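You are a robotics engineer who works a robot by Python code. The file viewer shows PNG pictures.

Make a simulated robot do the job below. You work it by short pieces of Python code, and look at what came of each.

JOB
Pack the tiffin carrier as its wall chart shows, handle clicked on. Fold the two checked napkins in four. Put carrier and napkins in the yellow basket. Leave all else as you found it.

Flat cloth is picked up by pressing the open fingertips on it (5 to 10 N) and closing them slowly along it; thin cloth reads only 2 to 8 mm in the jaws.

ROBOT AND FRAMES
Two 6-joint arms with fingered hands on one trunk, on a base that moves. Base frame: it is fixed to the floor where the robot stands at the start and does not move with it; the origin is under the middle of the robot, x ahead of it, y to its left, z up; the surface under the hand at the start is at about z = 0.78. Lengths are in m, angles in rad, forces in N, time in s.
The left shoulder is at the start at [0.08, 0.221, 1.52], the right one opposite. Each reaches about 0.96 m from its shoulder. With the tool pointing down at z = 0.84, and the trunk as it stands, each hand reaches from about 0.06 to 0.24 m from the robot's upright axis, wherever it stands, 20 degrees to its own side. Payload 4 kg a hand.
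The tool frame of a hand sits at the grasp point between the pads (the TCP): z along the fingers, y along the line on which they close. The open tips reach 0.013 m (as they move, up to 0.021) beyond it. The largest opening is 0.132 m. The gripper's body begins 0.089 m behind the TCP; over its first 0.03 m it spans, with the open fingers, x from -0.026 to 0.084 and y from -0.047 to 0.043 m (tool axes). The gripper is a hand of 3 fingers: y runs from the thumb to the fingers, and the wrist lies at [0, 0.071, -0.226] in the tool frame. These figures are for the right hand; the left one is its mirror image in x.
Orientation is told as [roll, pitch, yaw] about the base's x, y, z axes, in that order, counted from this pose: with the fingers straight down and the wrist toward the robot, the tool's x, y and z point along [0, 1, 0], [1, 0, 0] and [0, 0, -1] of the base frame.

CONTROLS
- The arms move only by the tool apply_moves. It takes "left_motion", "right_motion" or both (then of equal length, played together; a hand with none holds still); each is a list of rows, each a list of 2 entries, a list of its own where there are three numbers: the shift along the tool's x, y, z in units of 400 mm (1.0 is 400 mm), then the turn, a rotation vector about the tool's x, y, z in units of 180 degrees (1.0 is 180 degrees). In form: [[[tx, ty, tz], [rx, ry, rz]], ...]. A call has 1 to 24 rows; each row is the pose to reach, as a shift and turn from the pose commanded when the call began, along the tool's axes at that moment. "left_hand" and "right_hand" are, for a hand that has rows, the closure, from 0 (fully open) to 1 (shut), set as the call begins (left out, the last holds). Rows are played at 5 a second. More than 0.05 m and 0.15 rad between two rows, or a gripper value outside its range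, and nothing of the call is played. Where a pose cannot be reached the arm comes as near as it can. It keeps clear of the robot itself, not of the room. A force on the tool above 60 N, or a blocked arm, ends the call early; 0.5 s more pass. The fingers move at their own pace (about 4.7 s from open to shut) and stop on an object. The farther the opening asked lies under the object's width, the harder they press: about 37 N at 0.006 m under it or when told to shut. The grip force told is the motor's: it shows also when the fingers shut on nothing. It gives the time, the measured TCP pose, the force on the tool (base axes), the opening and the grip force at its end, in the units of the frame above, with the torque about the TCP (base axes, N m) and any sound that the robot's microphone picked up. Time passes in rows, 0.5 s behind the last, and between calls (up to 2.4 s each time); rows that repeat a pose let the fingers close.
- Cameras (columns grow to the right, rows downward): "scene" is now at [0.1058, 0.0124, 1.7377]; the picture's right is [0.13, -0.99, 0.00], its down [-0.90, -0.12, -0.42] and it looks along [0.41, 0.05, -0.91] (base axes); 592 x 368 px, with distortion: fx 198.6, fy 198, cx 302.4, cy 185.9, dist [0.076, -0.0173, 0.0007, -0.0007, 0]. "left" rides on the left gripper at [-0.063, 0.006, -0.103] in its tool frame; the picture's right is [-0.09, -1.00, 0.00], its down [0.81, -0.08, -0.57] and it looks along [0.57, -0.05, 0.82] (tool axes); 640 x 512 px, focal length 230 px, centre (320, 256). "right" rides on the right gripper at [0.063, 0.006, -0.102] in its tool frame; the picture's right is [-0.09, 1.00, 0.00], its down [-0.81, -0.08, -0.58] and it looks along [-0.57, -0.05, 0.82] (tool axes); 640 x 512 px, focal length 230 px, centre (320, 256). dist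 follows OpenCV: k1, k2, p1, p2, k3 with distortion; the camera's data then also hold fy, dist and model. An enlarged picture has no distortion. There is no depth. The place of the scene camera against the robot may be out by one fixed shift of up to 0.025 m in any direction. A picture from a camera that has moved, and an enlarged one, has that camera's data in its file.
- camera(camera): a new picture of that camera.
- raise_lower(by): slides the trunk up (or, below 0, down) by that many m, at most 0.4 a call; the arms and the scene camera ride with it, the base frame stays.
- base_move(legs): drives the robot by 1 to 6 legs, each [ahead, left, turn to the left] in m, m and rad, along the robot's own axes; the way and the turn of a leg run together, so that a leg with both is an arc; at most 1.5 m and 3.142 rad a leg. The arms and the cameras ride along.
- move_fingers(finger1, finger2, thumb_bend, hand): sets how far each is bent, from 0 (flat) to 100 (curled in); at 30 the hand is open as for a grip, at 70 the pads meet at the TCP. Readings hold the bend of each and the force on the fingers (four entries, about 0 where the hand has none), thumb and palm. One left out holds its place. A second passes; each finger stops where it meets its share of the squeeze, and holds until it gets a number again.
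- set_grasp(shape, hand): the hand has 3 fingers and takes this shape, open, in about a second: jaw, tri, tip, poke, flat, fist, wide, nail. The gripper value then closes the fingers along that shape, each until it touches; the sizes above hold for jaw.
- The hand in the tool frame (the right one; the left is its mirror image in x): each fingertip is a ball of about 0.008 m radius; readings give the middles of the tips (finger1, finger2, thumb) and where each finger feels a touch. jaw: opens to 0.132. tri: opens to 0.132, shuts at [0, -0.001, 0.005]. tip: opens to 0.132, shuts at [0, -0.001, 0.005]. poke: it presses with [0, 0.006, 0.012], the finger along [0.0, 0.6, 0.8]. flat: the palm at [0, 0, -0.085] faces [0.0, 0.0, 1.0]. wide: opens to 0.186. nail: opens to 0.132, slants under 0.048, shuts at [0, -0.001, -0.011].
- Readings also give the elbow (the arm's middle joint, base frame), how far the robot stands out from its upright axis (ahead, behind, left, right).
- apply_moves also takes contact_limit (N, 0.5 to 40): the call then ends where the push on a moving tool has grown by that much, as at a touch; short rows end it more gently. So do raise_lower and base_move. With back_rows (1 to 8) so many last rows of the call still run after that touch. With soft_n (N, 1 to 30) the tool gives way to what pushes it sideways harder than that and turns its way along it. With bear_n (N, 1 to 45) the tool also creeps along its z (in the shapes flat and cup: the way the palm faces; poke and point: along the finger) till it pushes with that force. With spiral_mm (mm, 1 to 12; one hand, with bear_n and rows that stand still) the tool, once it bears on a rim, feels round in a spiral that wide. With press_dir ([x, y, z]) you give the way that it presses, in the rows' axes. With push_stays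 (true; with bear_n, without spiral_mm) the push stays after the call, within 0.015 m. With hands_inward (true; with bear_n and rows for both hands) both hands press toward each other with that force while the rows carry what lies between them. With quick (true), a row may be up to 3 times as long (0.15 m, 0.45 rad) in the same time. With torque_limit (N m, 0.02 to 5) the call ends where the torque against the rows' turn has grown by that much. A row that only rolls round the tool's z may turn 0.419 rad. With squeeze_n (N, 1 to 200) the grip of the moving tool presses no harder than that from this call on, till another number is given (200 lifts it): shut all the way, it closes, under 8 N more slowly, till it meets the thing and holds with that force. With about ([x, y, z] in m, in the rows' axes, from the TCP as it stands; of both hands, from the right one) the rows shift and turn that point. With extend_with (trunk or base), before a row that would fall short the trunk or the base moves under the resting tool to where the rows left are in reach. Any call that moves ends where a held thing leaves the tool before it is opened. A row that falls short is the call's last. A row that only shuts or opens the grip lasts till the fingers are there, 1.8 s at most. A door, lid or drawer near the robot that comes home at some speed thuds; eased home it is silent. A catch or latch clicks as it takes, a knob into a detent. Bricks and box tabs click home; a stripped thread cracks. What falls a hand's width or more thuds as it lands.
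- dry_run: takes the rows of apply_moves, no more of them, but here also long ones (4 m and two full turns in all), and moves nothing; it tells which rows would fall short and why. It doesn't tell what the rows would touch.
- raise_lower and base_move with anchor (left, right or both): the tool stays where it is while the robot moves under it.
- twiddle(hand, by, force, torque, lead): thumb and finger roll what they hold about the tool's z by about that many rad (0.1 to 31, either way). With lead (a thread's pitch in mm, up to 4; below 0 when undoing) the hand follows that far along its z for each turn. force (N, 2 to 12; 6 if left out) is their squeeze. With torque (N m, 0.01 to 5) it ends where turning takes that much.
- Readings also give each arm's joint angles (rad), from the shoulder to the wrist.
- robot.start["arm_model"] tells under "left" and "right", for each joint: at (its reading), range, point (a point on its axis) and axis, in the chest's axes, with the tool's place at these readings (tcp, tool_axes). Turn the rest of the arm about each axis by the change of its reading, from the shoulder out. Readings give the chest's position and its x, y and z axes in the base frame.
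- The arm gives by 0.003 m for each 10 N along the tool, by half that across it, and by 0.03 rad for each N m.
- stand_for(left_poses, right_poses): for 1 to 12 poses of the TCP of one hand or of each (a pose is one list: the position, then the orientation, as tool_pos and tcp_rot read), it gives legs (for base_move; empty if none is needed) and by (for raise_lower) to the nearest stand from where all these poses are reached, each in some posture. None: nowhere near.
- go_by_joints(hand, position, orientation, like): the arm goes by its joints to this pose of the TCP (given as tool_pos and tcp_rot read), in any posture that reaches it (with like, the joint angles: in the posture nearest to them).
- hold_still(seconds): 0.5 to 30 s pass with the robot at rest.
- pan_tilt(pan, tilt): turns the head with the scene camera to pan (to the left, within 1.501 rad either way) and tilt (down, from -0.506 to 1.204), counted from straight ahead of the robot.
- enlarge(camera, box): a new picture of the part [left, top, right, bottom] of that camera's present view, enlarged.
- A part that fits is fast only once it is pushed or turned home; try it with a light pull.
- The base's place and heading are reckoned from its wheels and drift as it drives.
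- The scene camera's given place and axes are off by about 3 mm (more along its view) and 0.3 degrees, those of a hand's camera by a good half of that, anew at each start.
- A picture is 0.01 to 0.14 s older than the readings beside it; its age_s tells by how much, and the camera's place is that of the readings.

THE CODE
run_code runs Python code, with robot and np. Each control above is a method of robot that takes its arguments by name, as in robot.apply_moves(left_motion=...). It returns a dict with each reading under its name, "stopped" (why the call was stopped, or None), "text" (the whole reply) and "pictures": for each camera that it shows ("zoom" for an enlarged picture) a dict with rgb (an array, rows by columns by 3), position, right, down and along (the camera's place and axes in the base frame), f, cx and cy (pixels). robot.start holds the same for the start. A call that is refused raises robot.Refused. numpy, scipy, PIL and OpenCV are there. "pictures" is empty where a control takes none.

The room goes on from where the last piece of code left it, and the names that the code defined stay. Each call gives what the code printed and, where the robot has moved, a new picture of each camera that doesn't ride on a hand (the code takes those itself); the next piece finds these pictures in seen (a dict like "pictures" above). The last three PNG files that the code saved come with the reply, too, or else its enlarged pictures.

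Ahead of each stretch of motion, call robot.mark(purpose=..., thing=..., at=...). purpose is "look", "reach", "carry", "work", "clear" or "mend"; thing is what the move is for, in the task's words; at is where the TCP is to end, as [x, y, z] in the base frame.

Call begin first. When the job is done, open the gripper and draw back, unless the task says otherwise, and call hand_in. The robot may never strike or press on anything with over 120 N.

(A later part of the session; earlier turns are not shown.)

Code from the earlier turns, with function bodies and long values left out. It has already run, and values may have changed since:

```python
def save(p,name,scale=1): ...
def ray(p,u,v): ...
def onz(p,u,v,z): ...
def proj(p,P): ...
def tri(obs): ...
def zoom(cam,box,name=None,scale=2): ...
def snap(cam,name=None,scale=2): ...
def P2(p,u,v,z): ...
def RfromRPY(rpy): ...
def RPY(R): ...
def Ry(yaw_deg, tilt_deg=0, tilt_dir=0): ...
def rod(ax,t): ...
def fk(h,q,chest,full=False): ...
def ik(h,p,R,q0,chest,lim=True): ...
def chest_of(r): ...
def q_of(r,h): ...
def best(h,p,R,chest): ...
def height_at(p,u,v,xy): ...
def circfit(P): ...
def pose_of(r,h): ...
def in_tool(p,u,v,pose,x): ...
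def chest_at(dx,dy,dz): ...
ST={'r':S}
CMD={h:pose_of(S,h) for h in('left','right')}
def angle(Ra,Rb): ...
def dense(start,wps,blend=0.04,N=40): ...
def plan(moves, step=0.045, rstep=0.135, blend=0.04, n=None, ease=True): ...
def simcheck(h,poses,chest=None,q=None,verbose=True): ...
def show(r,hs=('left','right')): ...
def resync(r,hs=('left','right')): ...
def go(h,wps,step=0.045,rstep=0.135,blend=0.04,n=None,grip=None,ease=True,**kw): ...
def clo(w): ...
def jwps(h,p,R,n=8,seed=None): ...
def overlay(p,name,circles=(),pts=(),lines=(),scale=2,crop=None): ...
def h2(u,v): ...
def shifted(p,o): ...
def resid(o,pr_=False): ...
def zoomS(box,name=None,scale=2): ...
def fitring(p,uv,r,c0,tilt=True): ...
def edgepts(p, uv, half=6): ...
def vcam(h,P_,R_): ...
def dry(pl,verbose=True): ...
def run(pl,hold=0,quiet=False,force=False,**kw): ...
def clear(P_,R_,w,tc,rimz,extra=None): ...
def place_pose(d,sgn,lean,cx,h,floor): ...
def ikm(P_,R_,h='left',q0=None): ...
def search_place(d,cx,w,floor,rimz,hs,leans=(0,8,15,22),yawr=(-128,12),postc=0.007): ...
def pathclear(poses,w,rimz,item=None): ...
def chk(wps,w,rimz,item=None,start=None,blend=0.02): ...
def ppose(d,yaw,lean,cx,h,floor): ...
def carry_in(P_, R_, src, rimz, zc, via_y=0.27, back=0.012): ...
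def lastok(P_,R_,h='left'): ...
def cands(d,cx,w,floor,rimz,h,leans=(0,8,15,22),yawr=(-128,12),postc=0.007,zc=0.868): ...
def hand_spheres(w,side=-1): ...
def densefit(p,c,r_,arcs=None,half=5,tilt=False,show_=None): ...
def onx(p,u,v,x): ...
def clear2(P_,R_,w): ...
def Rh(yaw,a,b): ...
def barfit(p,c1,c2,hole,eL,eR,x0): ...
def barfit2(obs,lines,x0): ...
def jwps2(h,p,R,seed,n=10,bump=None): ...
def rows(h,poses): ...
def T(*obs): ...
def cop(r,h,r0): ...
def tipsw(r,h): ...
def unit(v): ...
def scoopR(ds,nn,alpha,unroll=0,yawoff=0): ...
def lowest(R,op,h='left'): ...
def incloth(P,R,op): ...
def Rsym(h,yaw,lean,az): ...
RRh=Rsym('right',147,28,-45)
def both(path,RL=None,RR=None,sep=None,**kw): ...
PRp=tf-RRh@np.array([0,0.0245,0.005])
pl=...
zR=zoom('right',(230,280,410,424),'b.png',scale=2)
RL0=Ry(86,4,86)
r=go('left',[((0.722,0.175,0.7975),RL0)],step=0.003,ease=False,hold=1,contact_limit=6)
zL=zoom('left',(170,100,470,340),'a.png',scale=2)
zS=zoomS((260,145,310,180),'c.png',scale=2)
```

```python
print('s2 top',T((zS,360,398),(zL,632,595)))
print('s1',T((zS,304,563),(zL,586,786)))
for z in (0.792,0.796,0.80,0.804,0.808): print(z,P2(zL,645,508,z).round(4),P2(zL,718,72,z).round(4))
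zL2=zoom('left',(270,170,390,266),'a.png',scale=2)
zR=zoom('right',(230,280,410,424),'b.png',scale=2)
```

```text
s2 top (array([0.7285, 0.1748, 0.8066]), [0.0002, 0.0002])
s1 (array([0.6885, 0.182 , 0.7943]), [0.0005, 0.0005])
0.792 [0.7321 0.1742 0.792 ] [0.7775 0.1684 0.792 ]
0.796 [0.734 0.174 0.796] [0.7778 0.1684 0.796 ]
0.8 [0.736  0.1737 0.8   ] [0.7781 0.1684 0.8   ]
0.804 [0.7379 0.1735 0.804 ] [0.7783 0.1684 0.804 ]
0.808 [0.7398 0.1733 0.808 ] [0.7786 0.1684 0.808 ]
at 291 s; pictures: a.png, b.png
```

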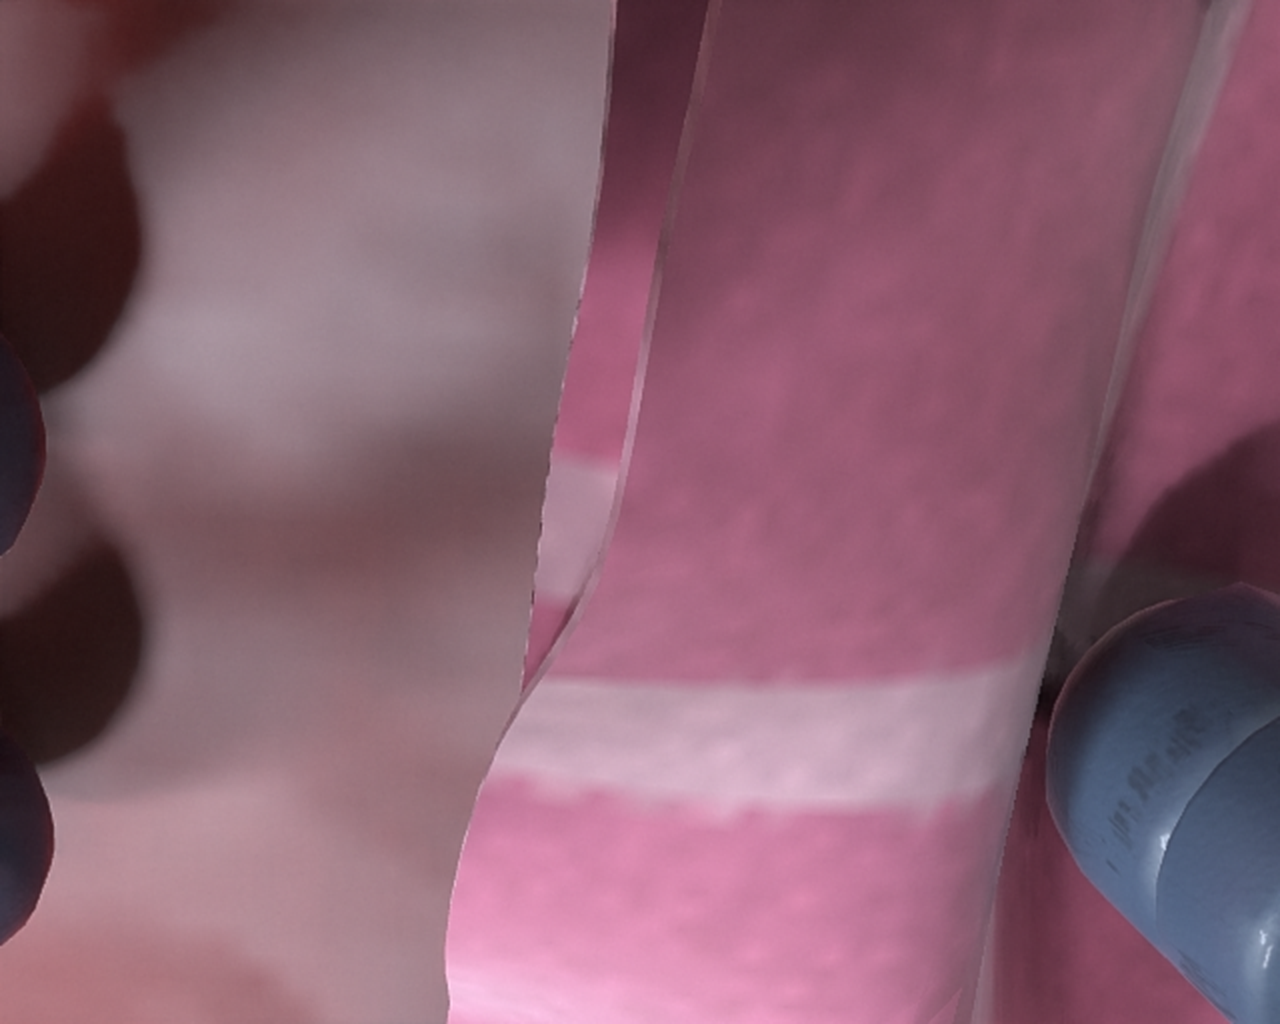

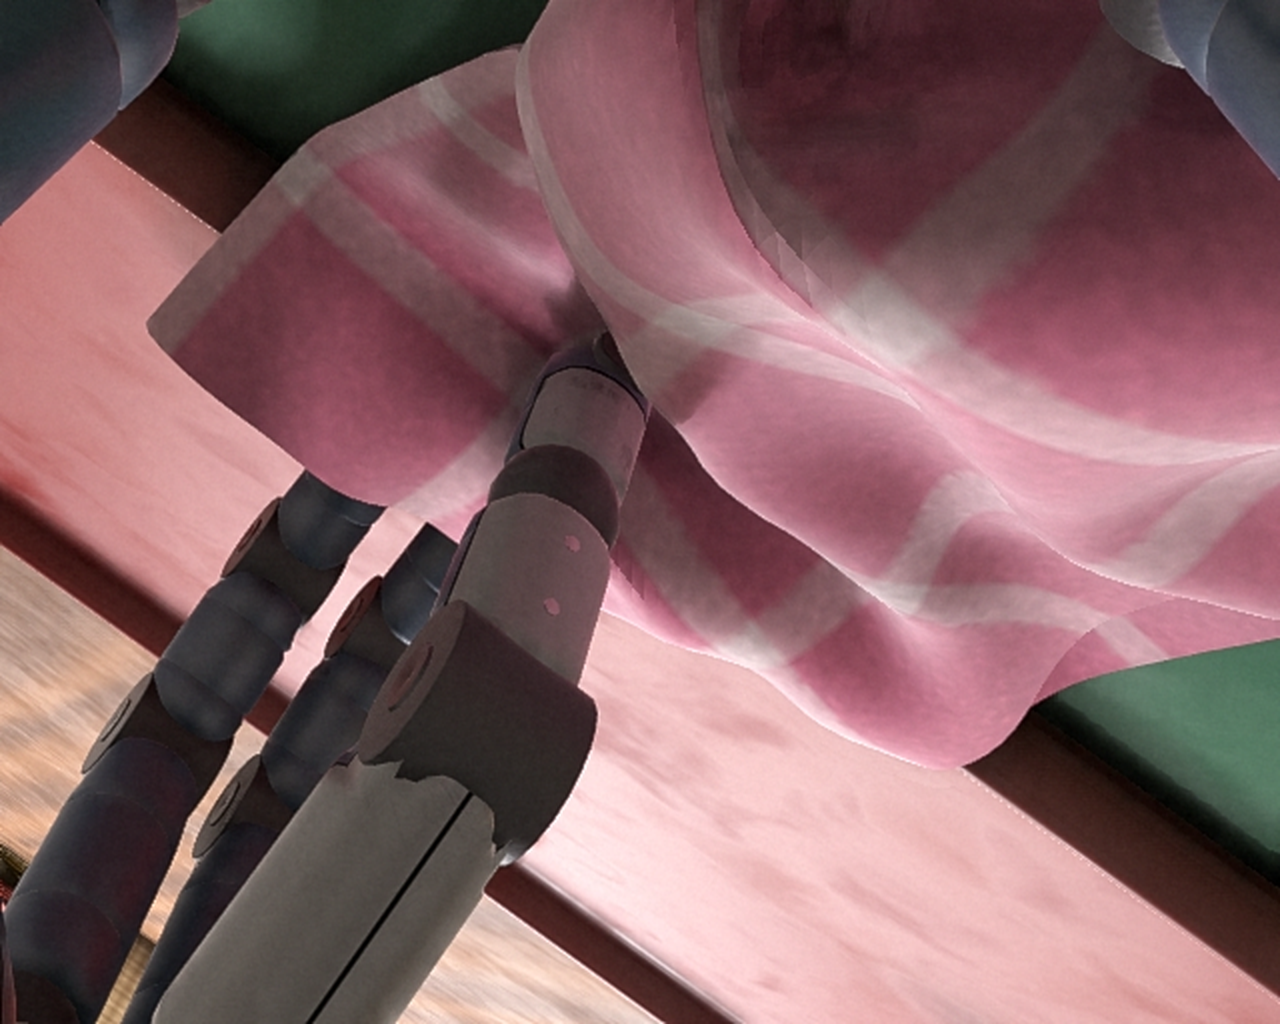

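```python
r=robot.move_fingers(finger1=77,finger2=77,hand='left');ST['r']=r
r=robot.hold_still(seconds=1.0);ST['r']=r
show(r,['left']);print(np.round(tipsw(r,'left'),4),r['left_bend'],r.get('left_touch'))
zL=zoom('left',(220,130,430,298),'a.png',scale=2)
zS=zoomS((260,145,310,180),'c.png',scale=2)
```

```text
left pos [0.7222 0.1746 0.7976] rot [ 0.  -3.9 85.9] F [-0.2, -0.1, 1.9] T [-0.1, 0.0, -0.01] open 0.0198 grip 0.0 ff [0.0, 0.1, 0.1, 0.0, 0.0, 0.0] err [ 0.0002 -0.0004  0.0001] 0.003
t 293.5 stopped None [] chest z 1.4802
[[0.7343 0.1707 0.8017]
 [0.7096 0.1718 0.8018]
 [0.7192 0.1401 0.7911]] [77.0, 77.0, 54.0] None
at 294 s; pictures: scene, a.png, c.png
```

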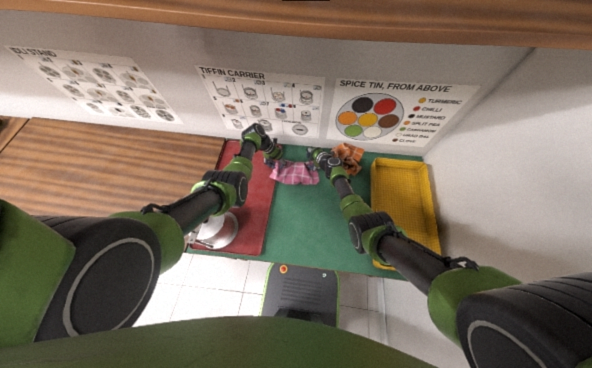

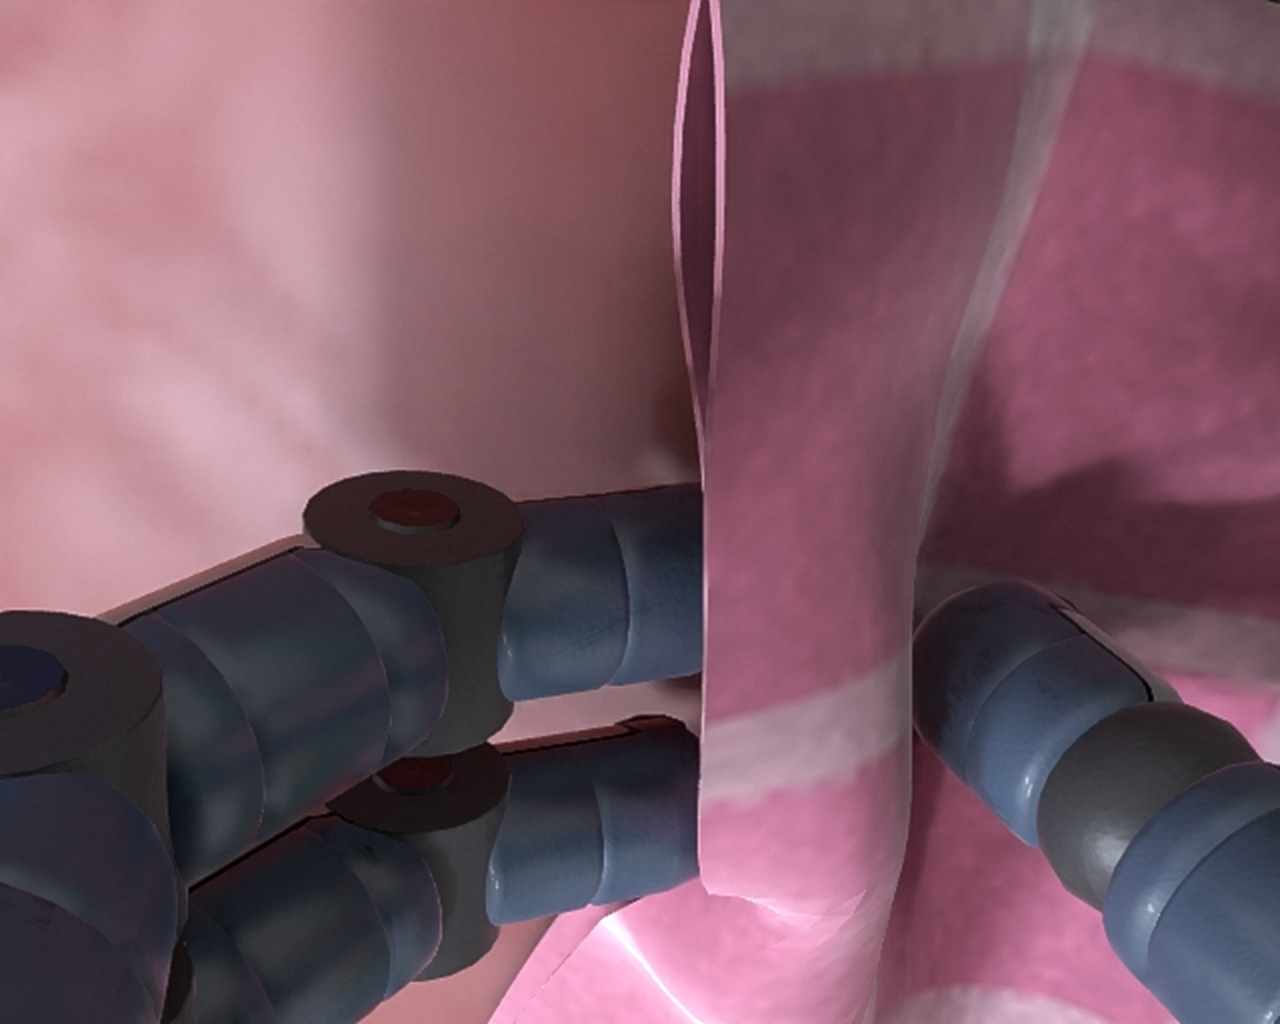

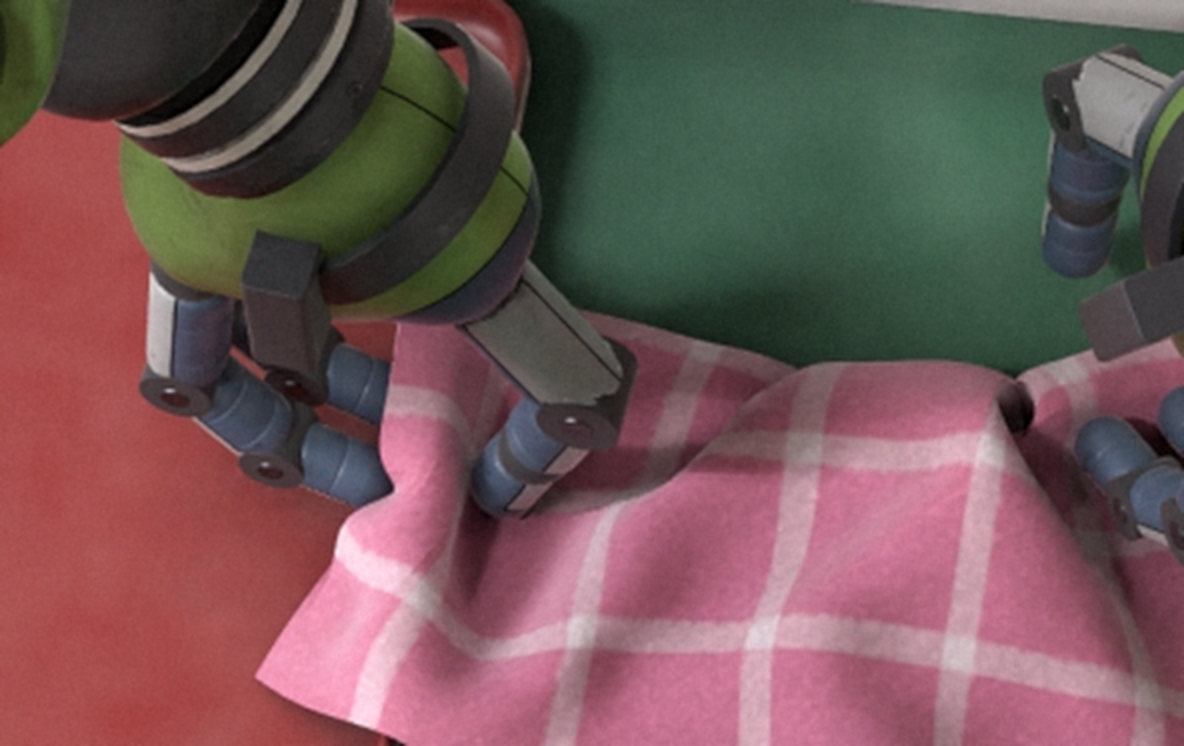

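```python
resync(ST['r'],['left'])
tw=tipsw(ST['r'],'left');fc=(tw[0]+tw[1])/2;p,R=CMD['left'];fl=R.T@(fc-p)
RL1=Ry(86,5,-94)
P1=fc+[0,-0.005,0.009]-RL1@fl
r=go('left',[(P1,RL1)],step=0.006,rstep=0.06,ease=False)
r=robot.move_fingers(thumb_bend=80,hand='left');ST['r']=r
r=robot.hold_still(seconds=0.6);ST['r']=r
show(r,['left']);print(np.round(tipsw(r,'left'),4),r['left_bend'],r.get('left_touch'),r['left_fingertips'])
zL=zoom('left',(220,130,430,298),'a.png',scale=2)
zS=zoomS((260,145,310,180),'c.png',scale=2)
```

```text
left pos [0.7222 0.169  0.8058] rot [ 0.   4.8 85.9] F [-0.3, 1.6, -0.8] T [-0.26, -0.02, 0.0] open 0.0198 grip 0.0 ff [0.1, 0.0, 0.0, 0.1, 0.0, 0.0] err [ 0.0001  0.0001 -0.0003] 0.004
t 294.8 stopped stopped in row 3 (left hand): the held thing left the tool; the commanded pose is now the measured one ["left joints allow a turn about the tool's z of: [0.175, -1.571]", 'stopped in row 3 (left hand): the held thing left the tool; the commanded pose is now the measured one'] chest z 1.4802
left pos [0.7228 0.1656 0.8088] rot [-0.1  5.2 85.8] F [-0.9, -6.8, 5.2] T [-0.33, 0.01, 0.01] open 0.0023 grip 0.0 ff [0.0, 0.0, 0.0, 0.0, 0.1, 0.0] err [ 0.0006 -0.0034  0.003 ] 0.008
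t 296.8 stopped None [] chest z 1.4802
[[0.735  0.1643 0.8109]
 [0.7103 0.166  0.811 ]
 [0.7219 0.1529 0.8065]] [75.0, 75.0, 68.0] None [[-0.0123, -0.0006, -0.002], [0.0125, -0.0007, -0.0022], [0.0, -0.0125, 0.0035]]
at 297 s; pictures: scene, a.png, c.png
```

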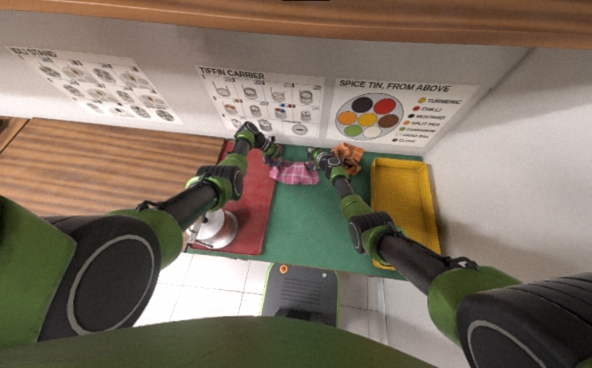

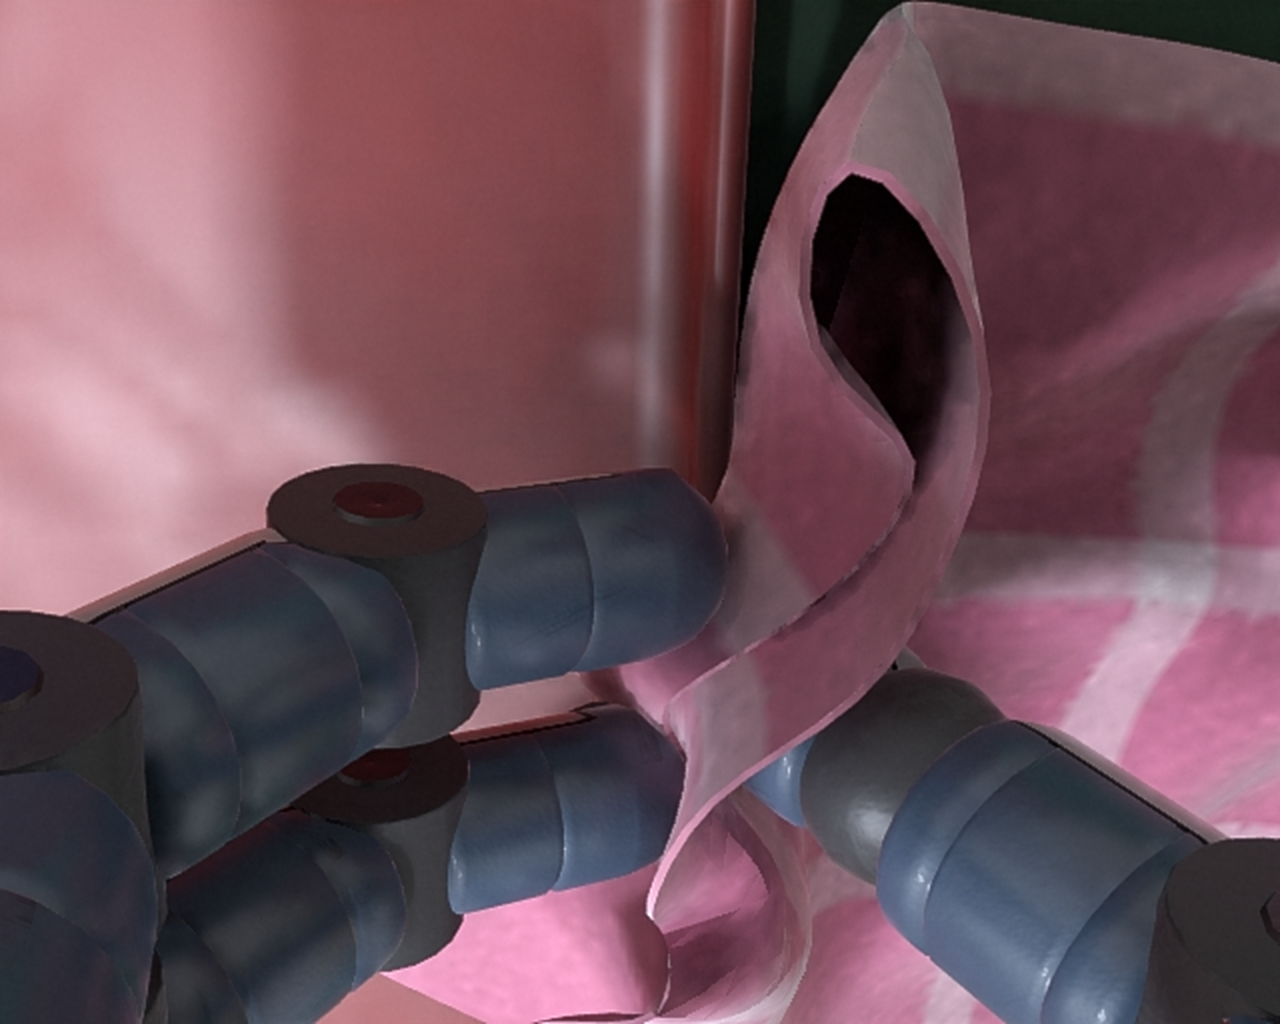

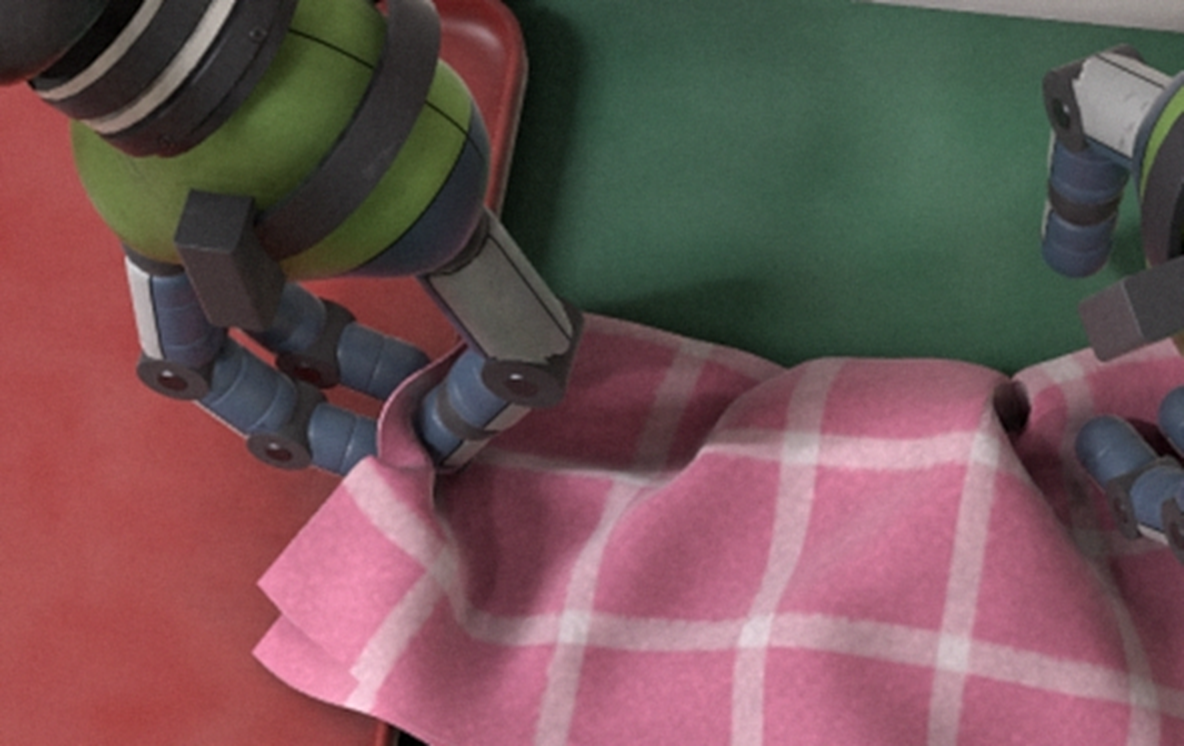

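```python
r=go('left',[(CMD['left'][0]+[0,-0.002,0.010],None)],step=0.005,ease=False,hold=1)
print(r['left_fingertips'],r['left_bend'])
r=run({'left':[CMD['left']]},hold=1,left_hand=1.0,squeeze_n=20)
print(r['left_fingertips'],r['left_bend'])
resync(r,['left'])
zL=zoom('left',(200,110,470,326),'a.png',scale=2)
zS=zoomS((260,140,340,195),'c.png',scale=2)
```

```text
left pos [0.7216 0.1668 0.8158] rot [ 0.   4.7 85.9] F [-0.1, 0.5, 0.1] T [-0.07, 0.0, 0.0] open 0.0016 grip 0.1 ff [0.0, 0.1, 0.0, 0.0, 0.1, 0.1] err [-0.0006 -0.0002  0.    ] 0.002
t 297.9 stopped None ["left joints allow a turn about the tool's z of: [0.349, -1.571]"] chest z 1.4802
[[-0.0123, 0.0014, -0.0012], [0.0122, 0.0029, -0.0023], [0.0002, -0.0095, 0.004]] [74.0, 74.0, 69.0]
left pos [0.7217 0.1669 0.8158] rot [ 0.   4.8 85.9] F [-0.2, 0.3, -0.2] T [-0.05, -0.02, 0.01] open 0.0044 grip 20.0 ff [0.1, 0.0, 0.0, 0.0, 0.1, 0.0] err [-0.0005 -0.0001  0.    ] 0.000
t 298.8 stopped None ["left joints allow a turn about the tool's z of: [0.349, -1.571]"] chest z 1.4802
[[-0.0116, 0.0051, 0.0017], [0.0119, 0.0054, 0.0032], [0.0006, -0.0061, 0.0025]] [72.0, 71.0, 74.0]
at 299 s; pictures: scene, a.png, c.png
```

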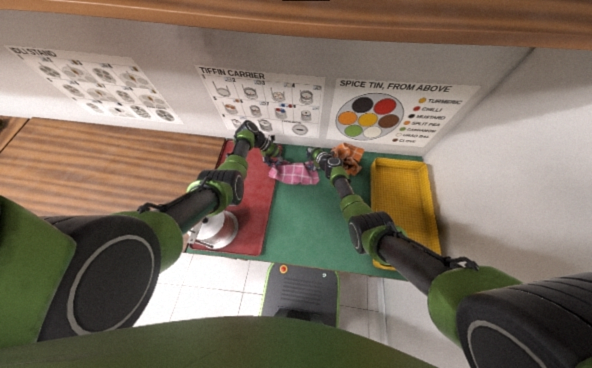

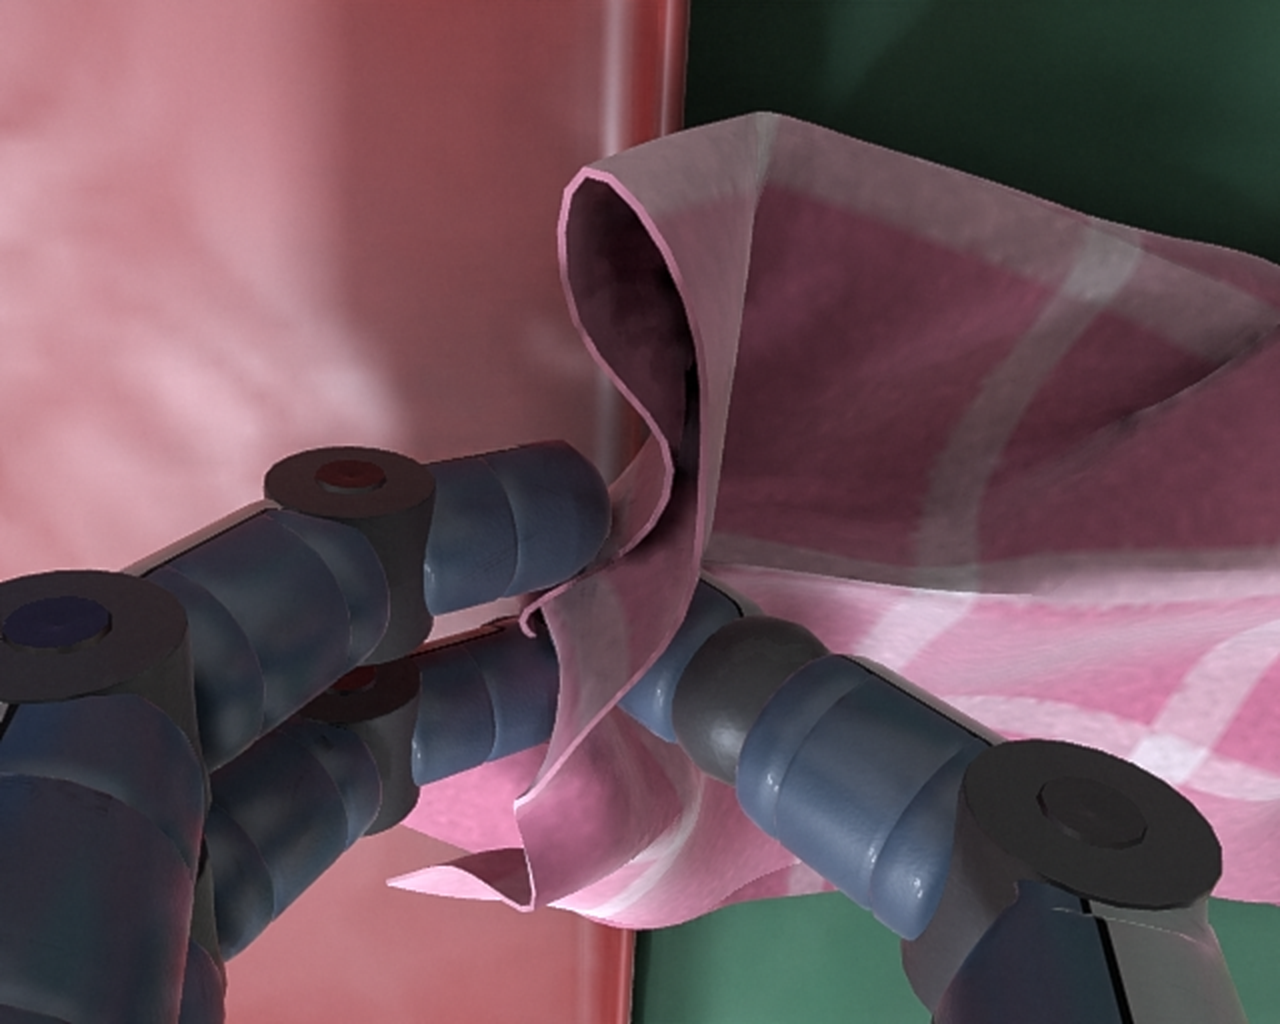

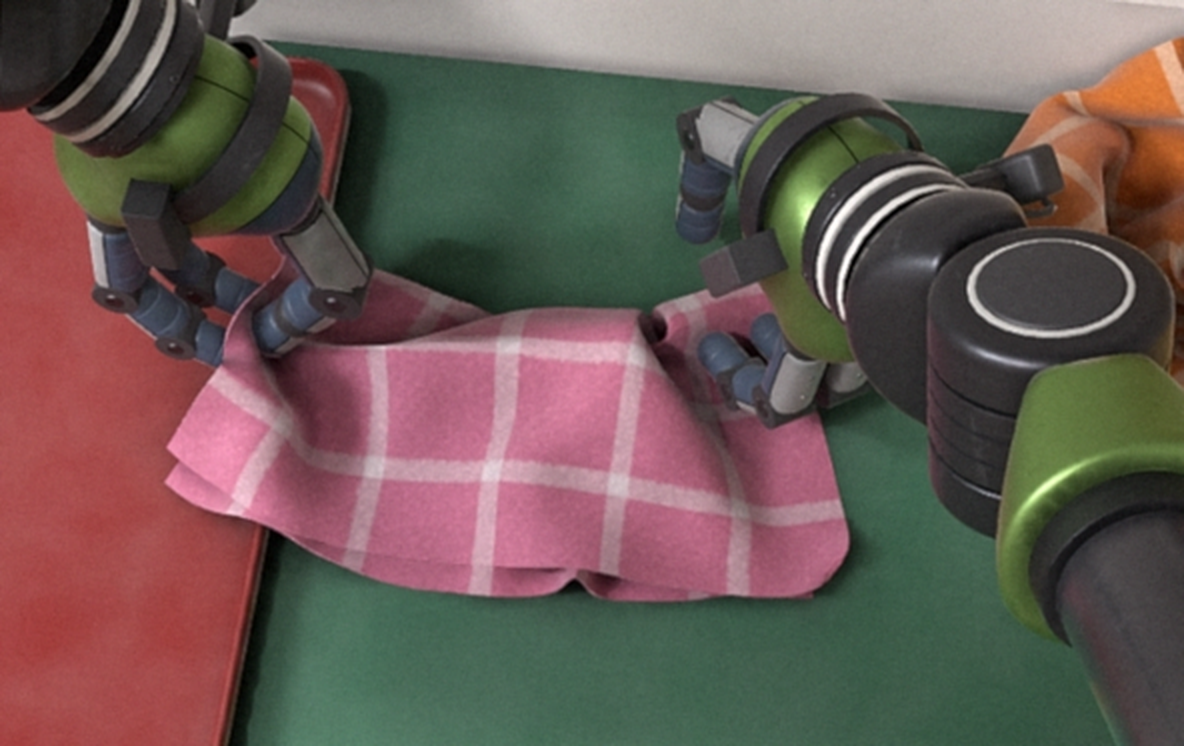

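```python
robot.mark(purpose='work',thing='draw the half-folded pink napkin straight',at=[0.728,0.195,0.825])
pr=CMD['right'][0]+[0,0,-0.0025]
plx=plan({'left':[((0.722,0.167,0.816),None),((0.727,0.194,0.824),None)],'right':[(pr,None),(pr,None)]},step=0.006,blend=0.0,ease=False)
plx['right']=[(pr,CMD['right'][1])]*len(plx['left'])
plx['left']=[CMD['left']]+plx['left'];plx['right']=[plx['right'][0]]+plx['right']
r=run(plx)
zL=zoom('left',(200,110,560,398),'a.png',scale=2)
pR=snap('right','b.png',scale=2)
zS=zoomS((255,140,335,195),'c.png',scale=2)
```

```text
left pos [0.7265 0.194  0.8239] rot [ 0.   4.8 85.9] F [-0.7, 0.1, 0.3] T [-0.03, -0.12, 0.02] open 0.0044 grip 19.8 ff [0.0, 0.0, 0.0, 0.0, 0.1, 0.0] err [-0.0005  0.     -0.0001] 0.000
right pos [ 0.7688 -0.0043  0.8053] rot [  -6.2   27.3 -148.4] F [-0.1, -1.2, 3.1] T [-0.01, 0.2, 0.16] open 0.032 grip 0.0 ff [0.0, 0.0, 0.0, 0.1, 0.0, 0.1] err [-0.0001 -0.      0.0011] 0.003
t 300.8 stopped None ["left joints allow a turn about the tool's z of: [0.349, -1.571]", "right joints allow a turn about the tool's z of: [0.175, -1.047]"] chest z 1.4802
at 301 s; pictures: scene, a.png, b.png, c.png
```

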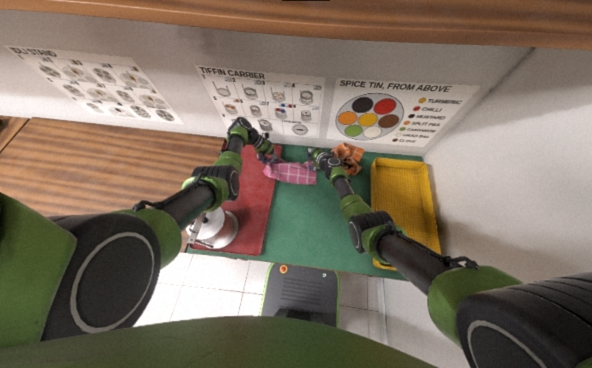

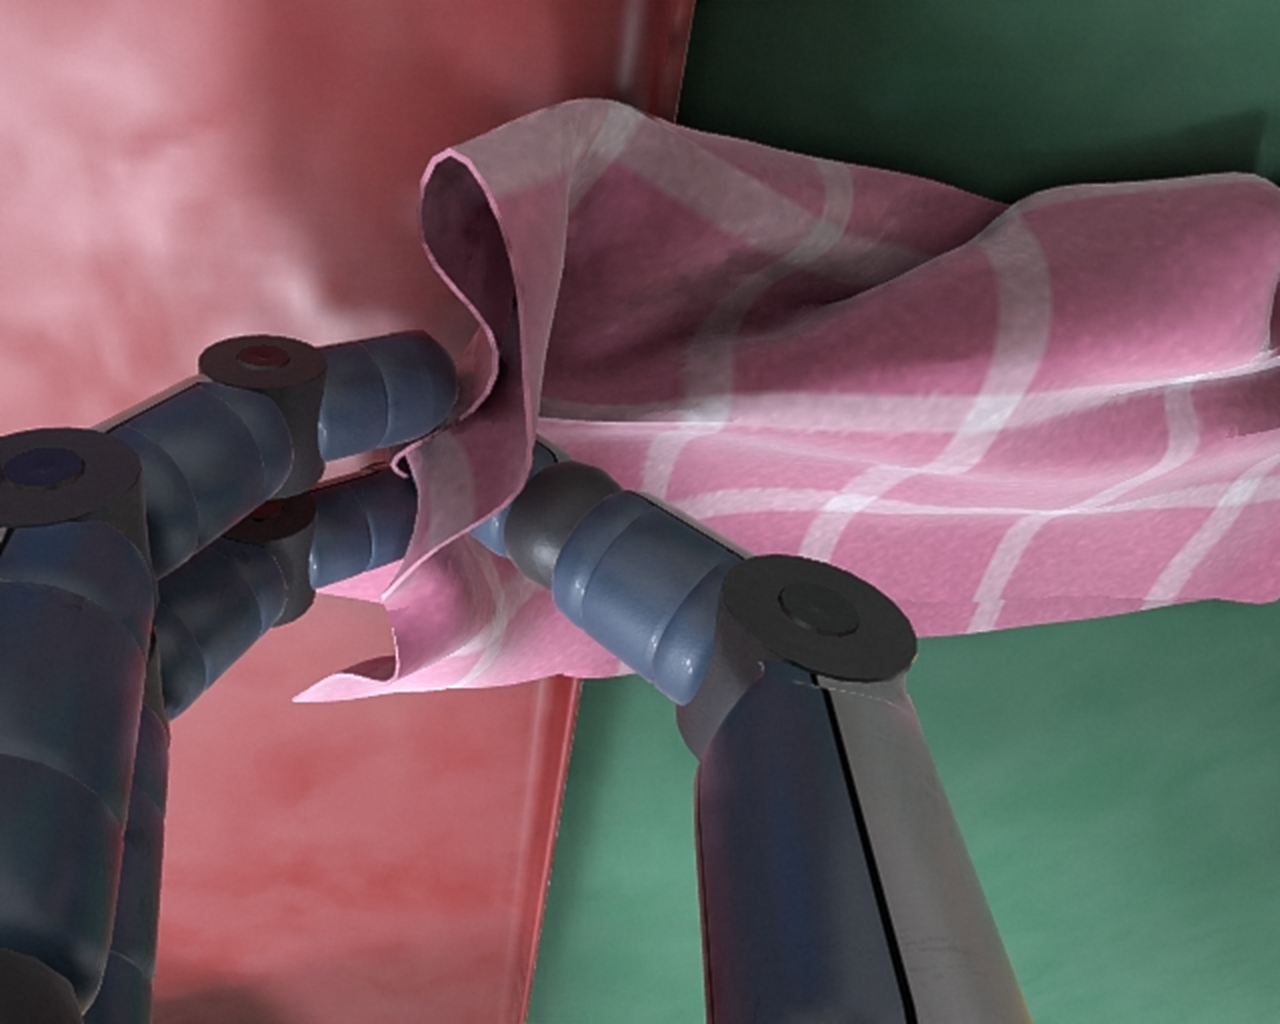

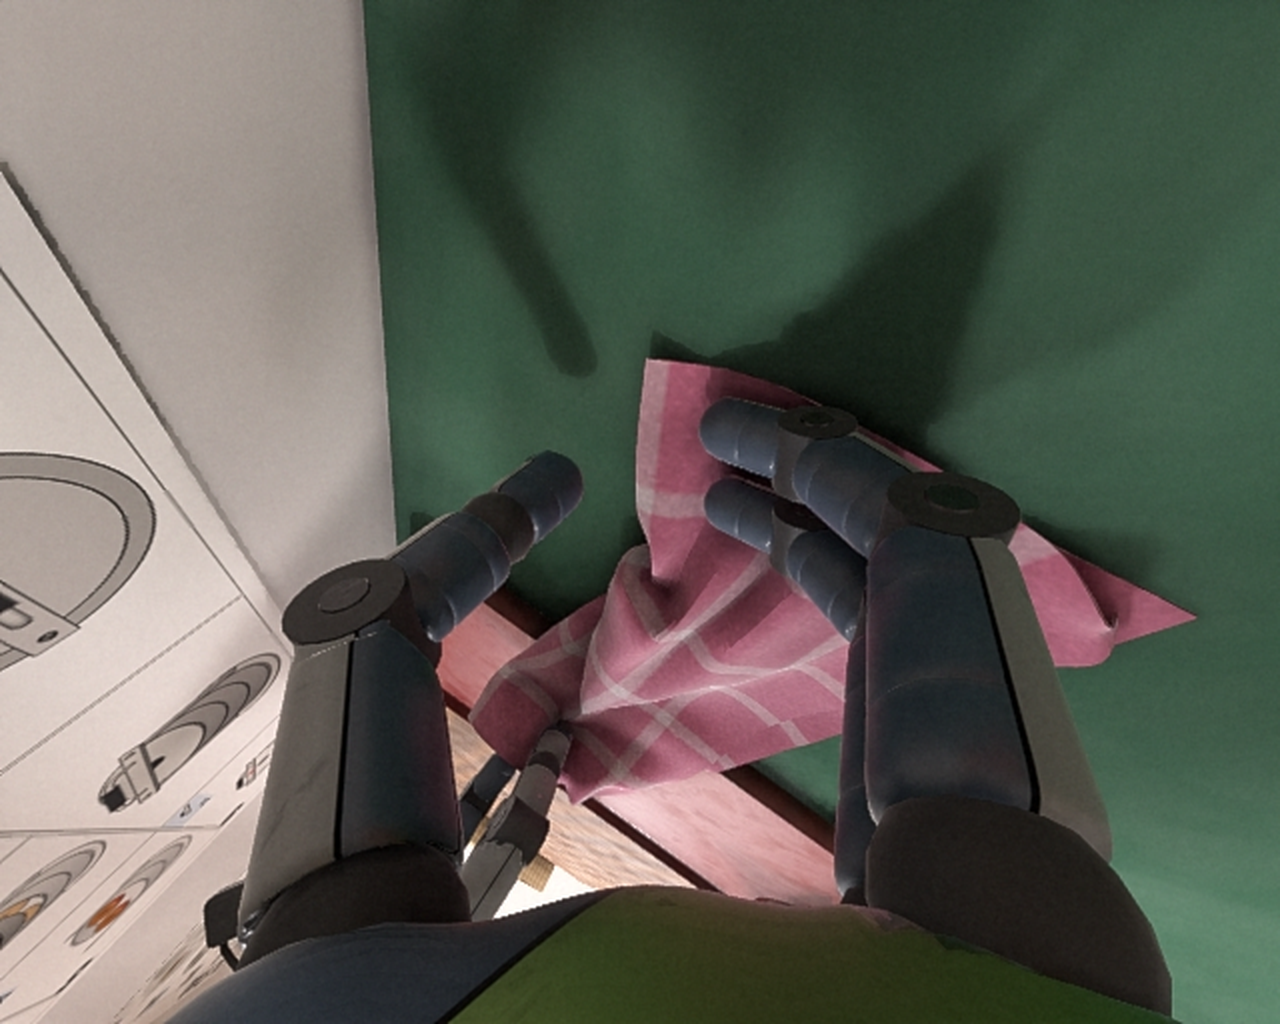

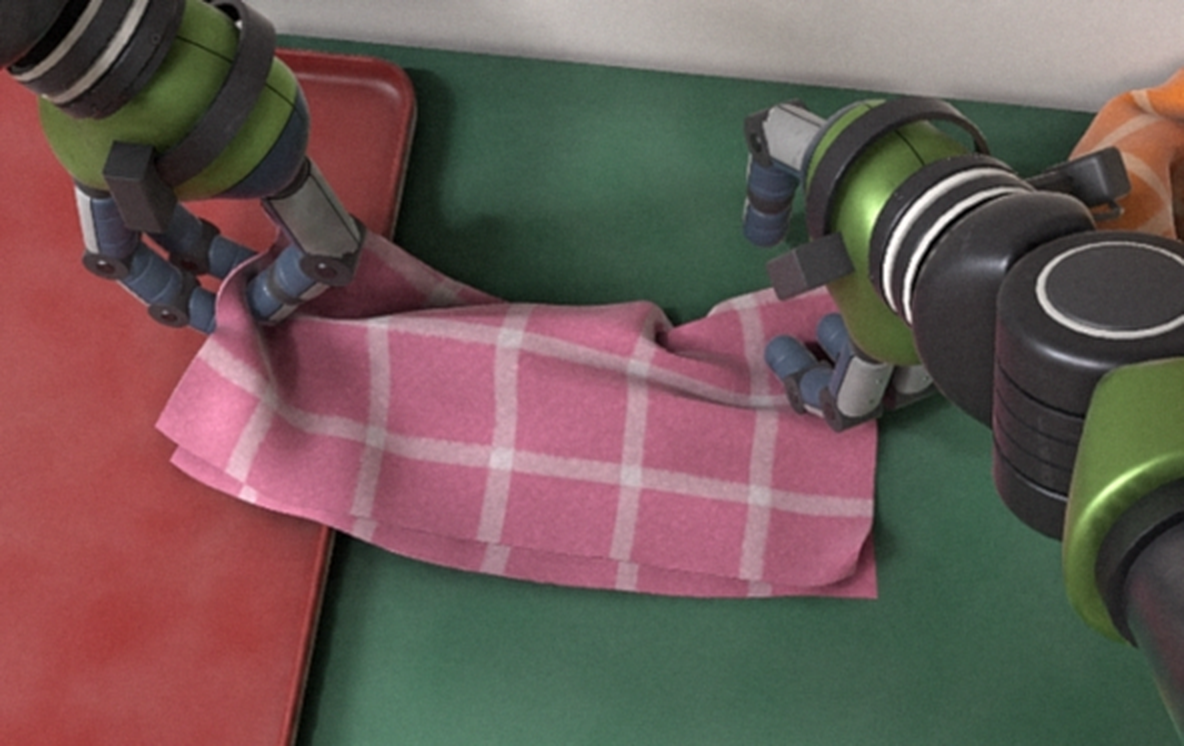

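```python
r=go('left',[((0.731,0.212,0.826),None)],step=0.004,ease=False,contact_limit=3)
show(r,['right'])
pR=snap('right','b.png',scale=2)
zS=zoomS((255,140,335,195),'c.png',scale=2)
```

```text
left pos [0.7316 0.212  0.8264] rot [ 0.   4.8 85.9] F [0.0, -0.5, 0.5] T [0.01, 0.0, 0.01] open 0.0044 grip 19.8 ff [0.0, 0.0, 0.0, 0.0, 0.1, 0.0] err [0.0006 0.     0.0004] 0.000
t 302.6 stopped None ["left joints allow a turn about the tool's z of: [0.175, -1.571]"] chest z 1.4802
right pos [ 0.7692 -0.004   0.8056] rot [  -6.2   27.3 -148.4] F [0.4, -0.5, 3.0] T [-0.02, 0.17, 0.15] open 0.0322 grip 0.1 ff [0.0, 0.0, 0.1, 0.1, 0.0, 0.1] err [0.0003 0.0003 0.0014] 0.003
t 302.6 stopped None ["left joints allow a turn about the tool's z of: [0.175, -1.571]"] chest z 1.4802
at 303 s; pictures: scene, b.png, c.png
```

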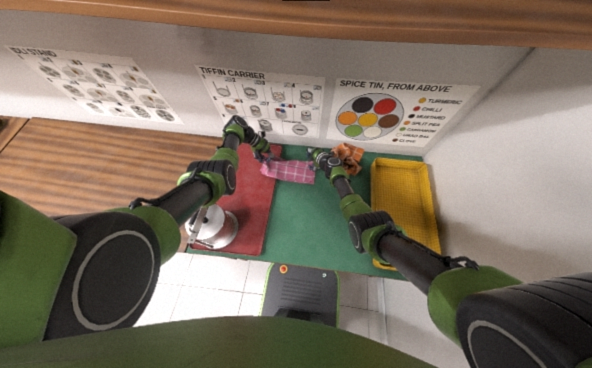

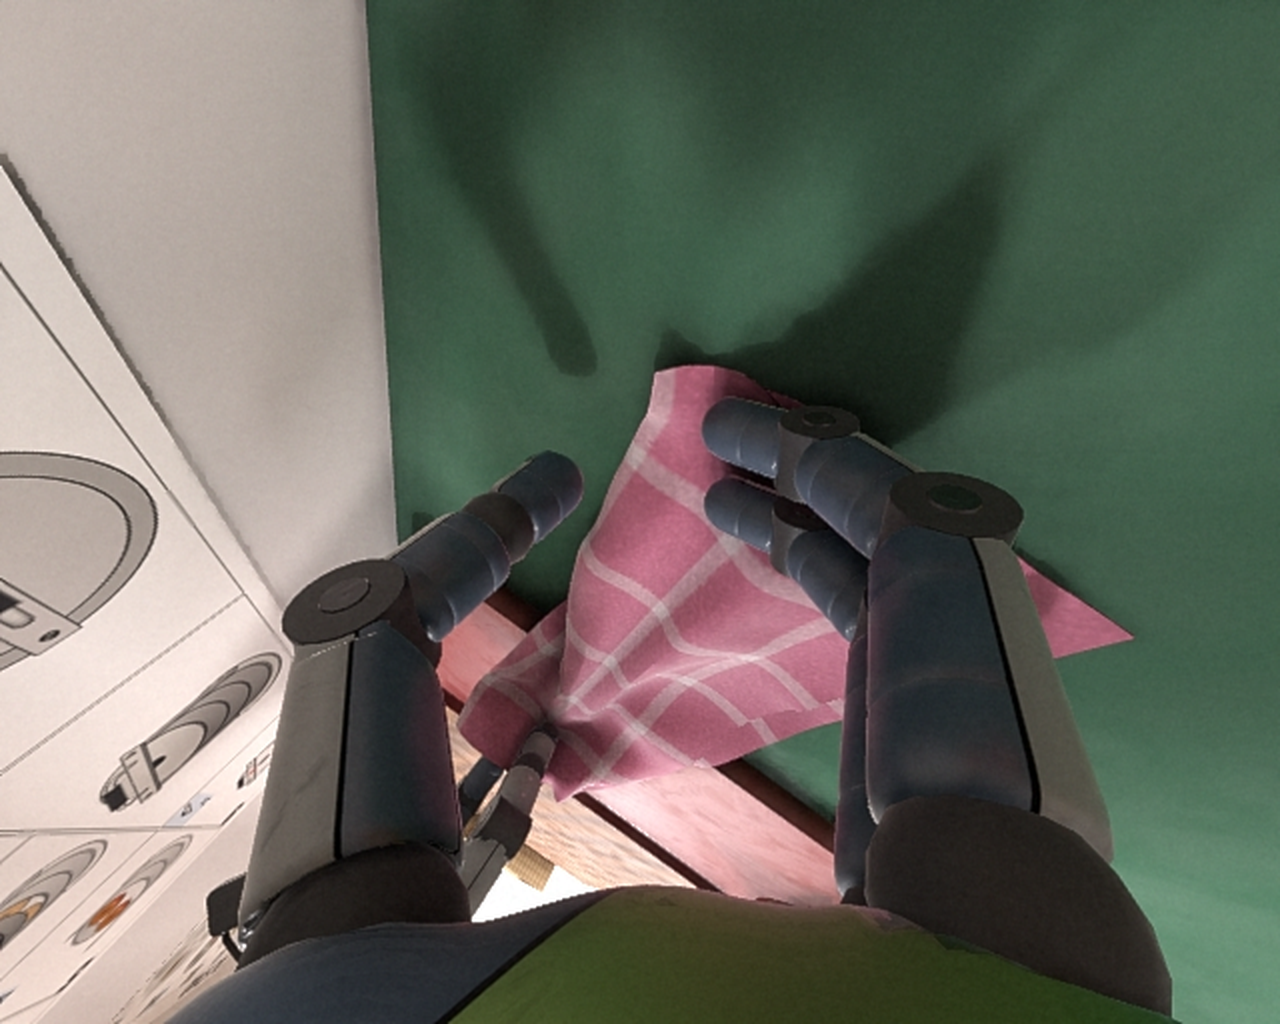

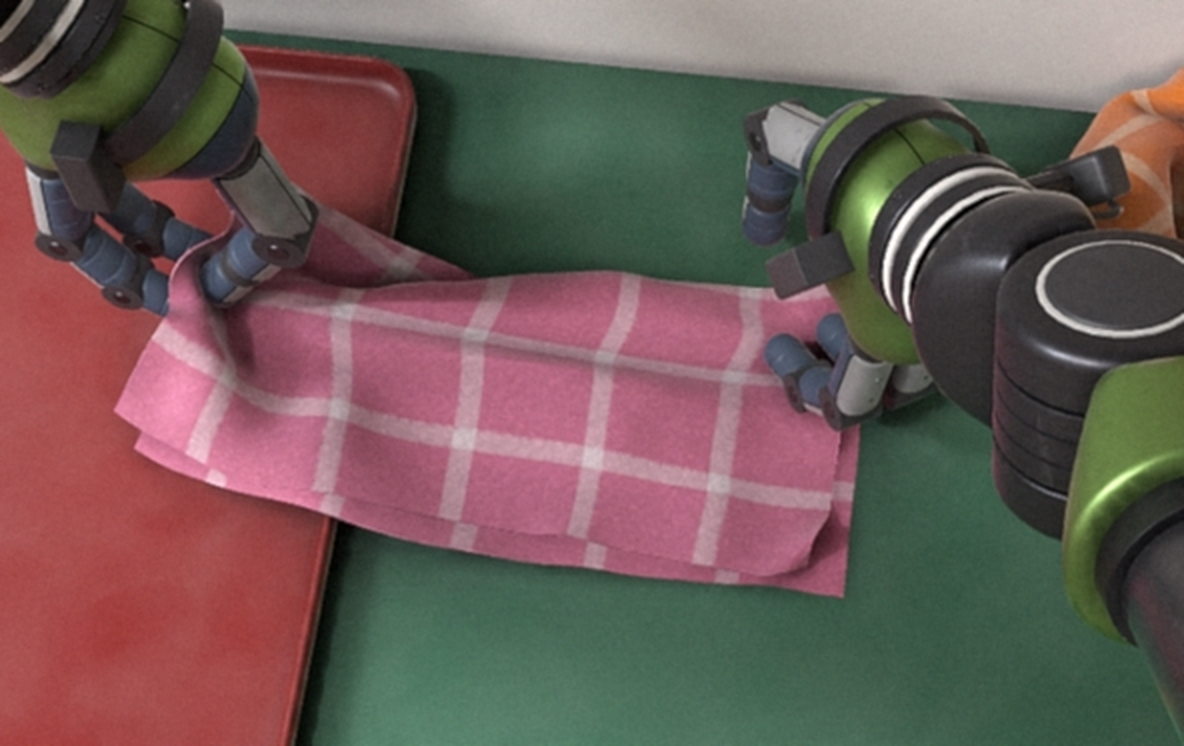

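```python
resync(ST['r'])
robot.mark(purpose='work',thing='fold the pink napkin a second time; right hand clears',at=[0.73,0.09,0.90])
RLm=Ry(90,8,88)
pl=plan({'left':[((0.731,0.205,0.835),None),((0.731,0.165,0.88),Ry(88,0,0)),((0.73,0.09,0.90),RLm)],
         'right':[((0.765,-0.012,0.84),RRh),((0.70,-0.10,0.885),Ry(-138,20,40)),((0.655,-0.17,0.90),Ry(-130,15,40))]},step=0.025,blend=0.025)
for h in pl: simcheck(h,pl[h])
r=run(pl)
pL=snap('left','a.png',scale=2)
pR=snap('right','b.png',scale=2)
zS=zoomS((275,130,375,200),'c.png',scale=2)
```

```text
left rows 11 err 0.0002 margin 0.41 jump 0.10 q [-0.09  0.46  1.14  0.56 -1.54  1.66] worst [0.73 0.16 0.88] [ 0.09  0.49  1.02  0.69 -1.6   1.43]
right rows 11 err 0.0002 margin 0.76 jump 0.29 q [-0.01 -0.01  1.68  0.76 -1.05  2.08] worst [ 0.71 -0.09  0.88] [-0.19  0.11  1.43  0.76 -0.68  2.24]
left pos [0.7295 0.0899 0.8996] rot [-0.2 -8.1 90. ] F [-0.9, 1.3, 0.0] T [-0.19, -0.12, -0.01] open 0.0044 grip 19.7 ff [0.0, 0.0, 0.0, 0.0, 0.0, 0.0] err [-0.0005 -0.0001 -0.0004] 0.002
right pos [ 0.6542 -0.1703  0.8992] rot [   2.6   14.9 -129.7] F [0.9, -0.2, -0.2] T [0.01, 0.15, 0.08] open 0.0325 grip 0.1 ff [0.0, 0.0, 0.1, 0.0, 0.0, 0.0] err [-0.0008 -0.0003 -0.0008] 0.003
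t 306.4 stopped None ["left joints allow a turn about the tool's z of: [4.712, -1.222]", "right joints allow a turn about the tool's z of: [0.524, -1.571]"] chest z 1.4802
at 307 s; pictures: scene, a.png, b.png, c.png
```

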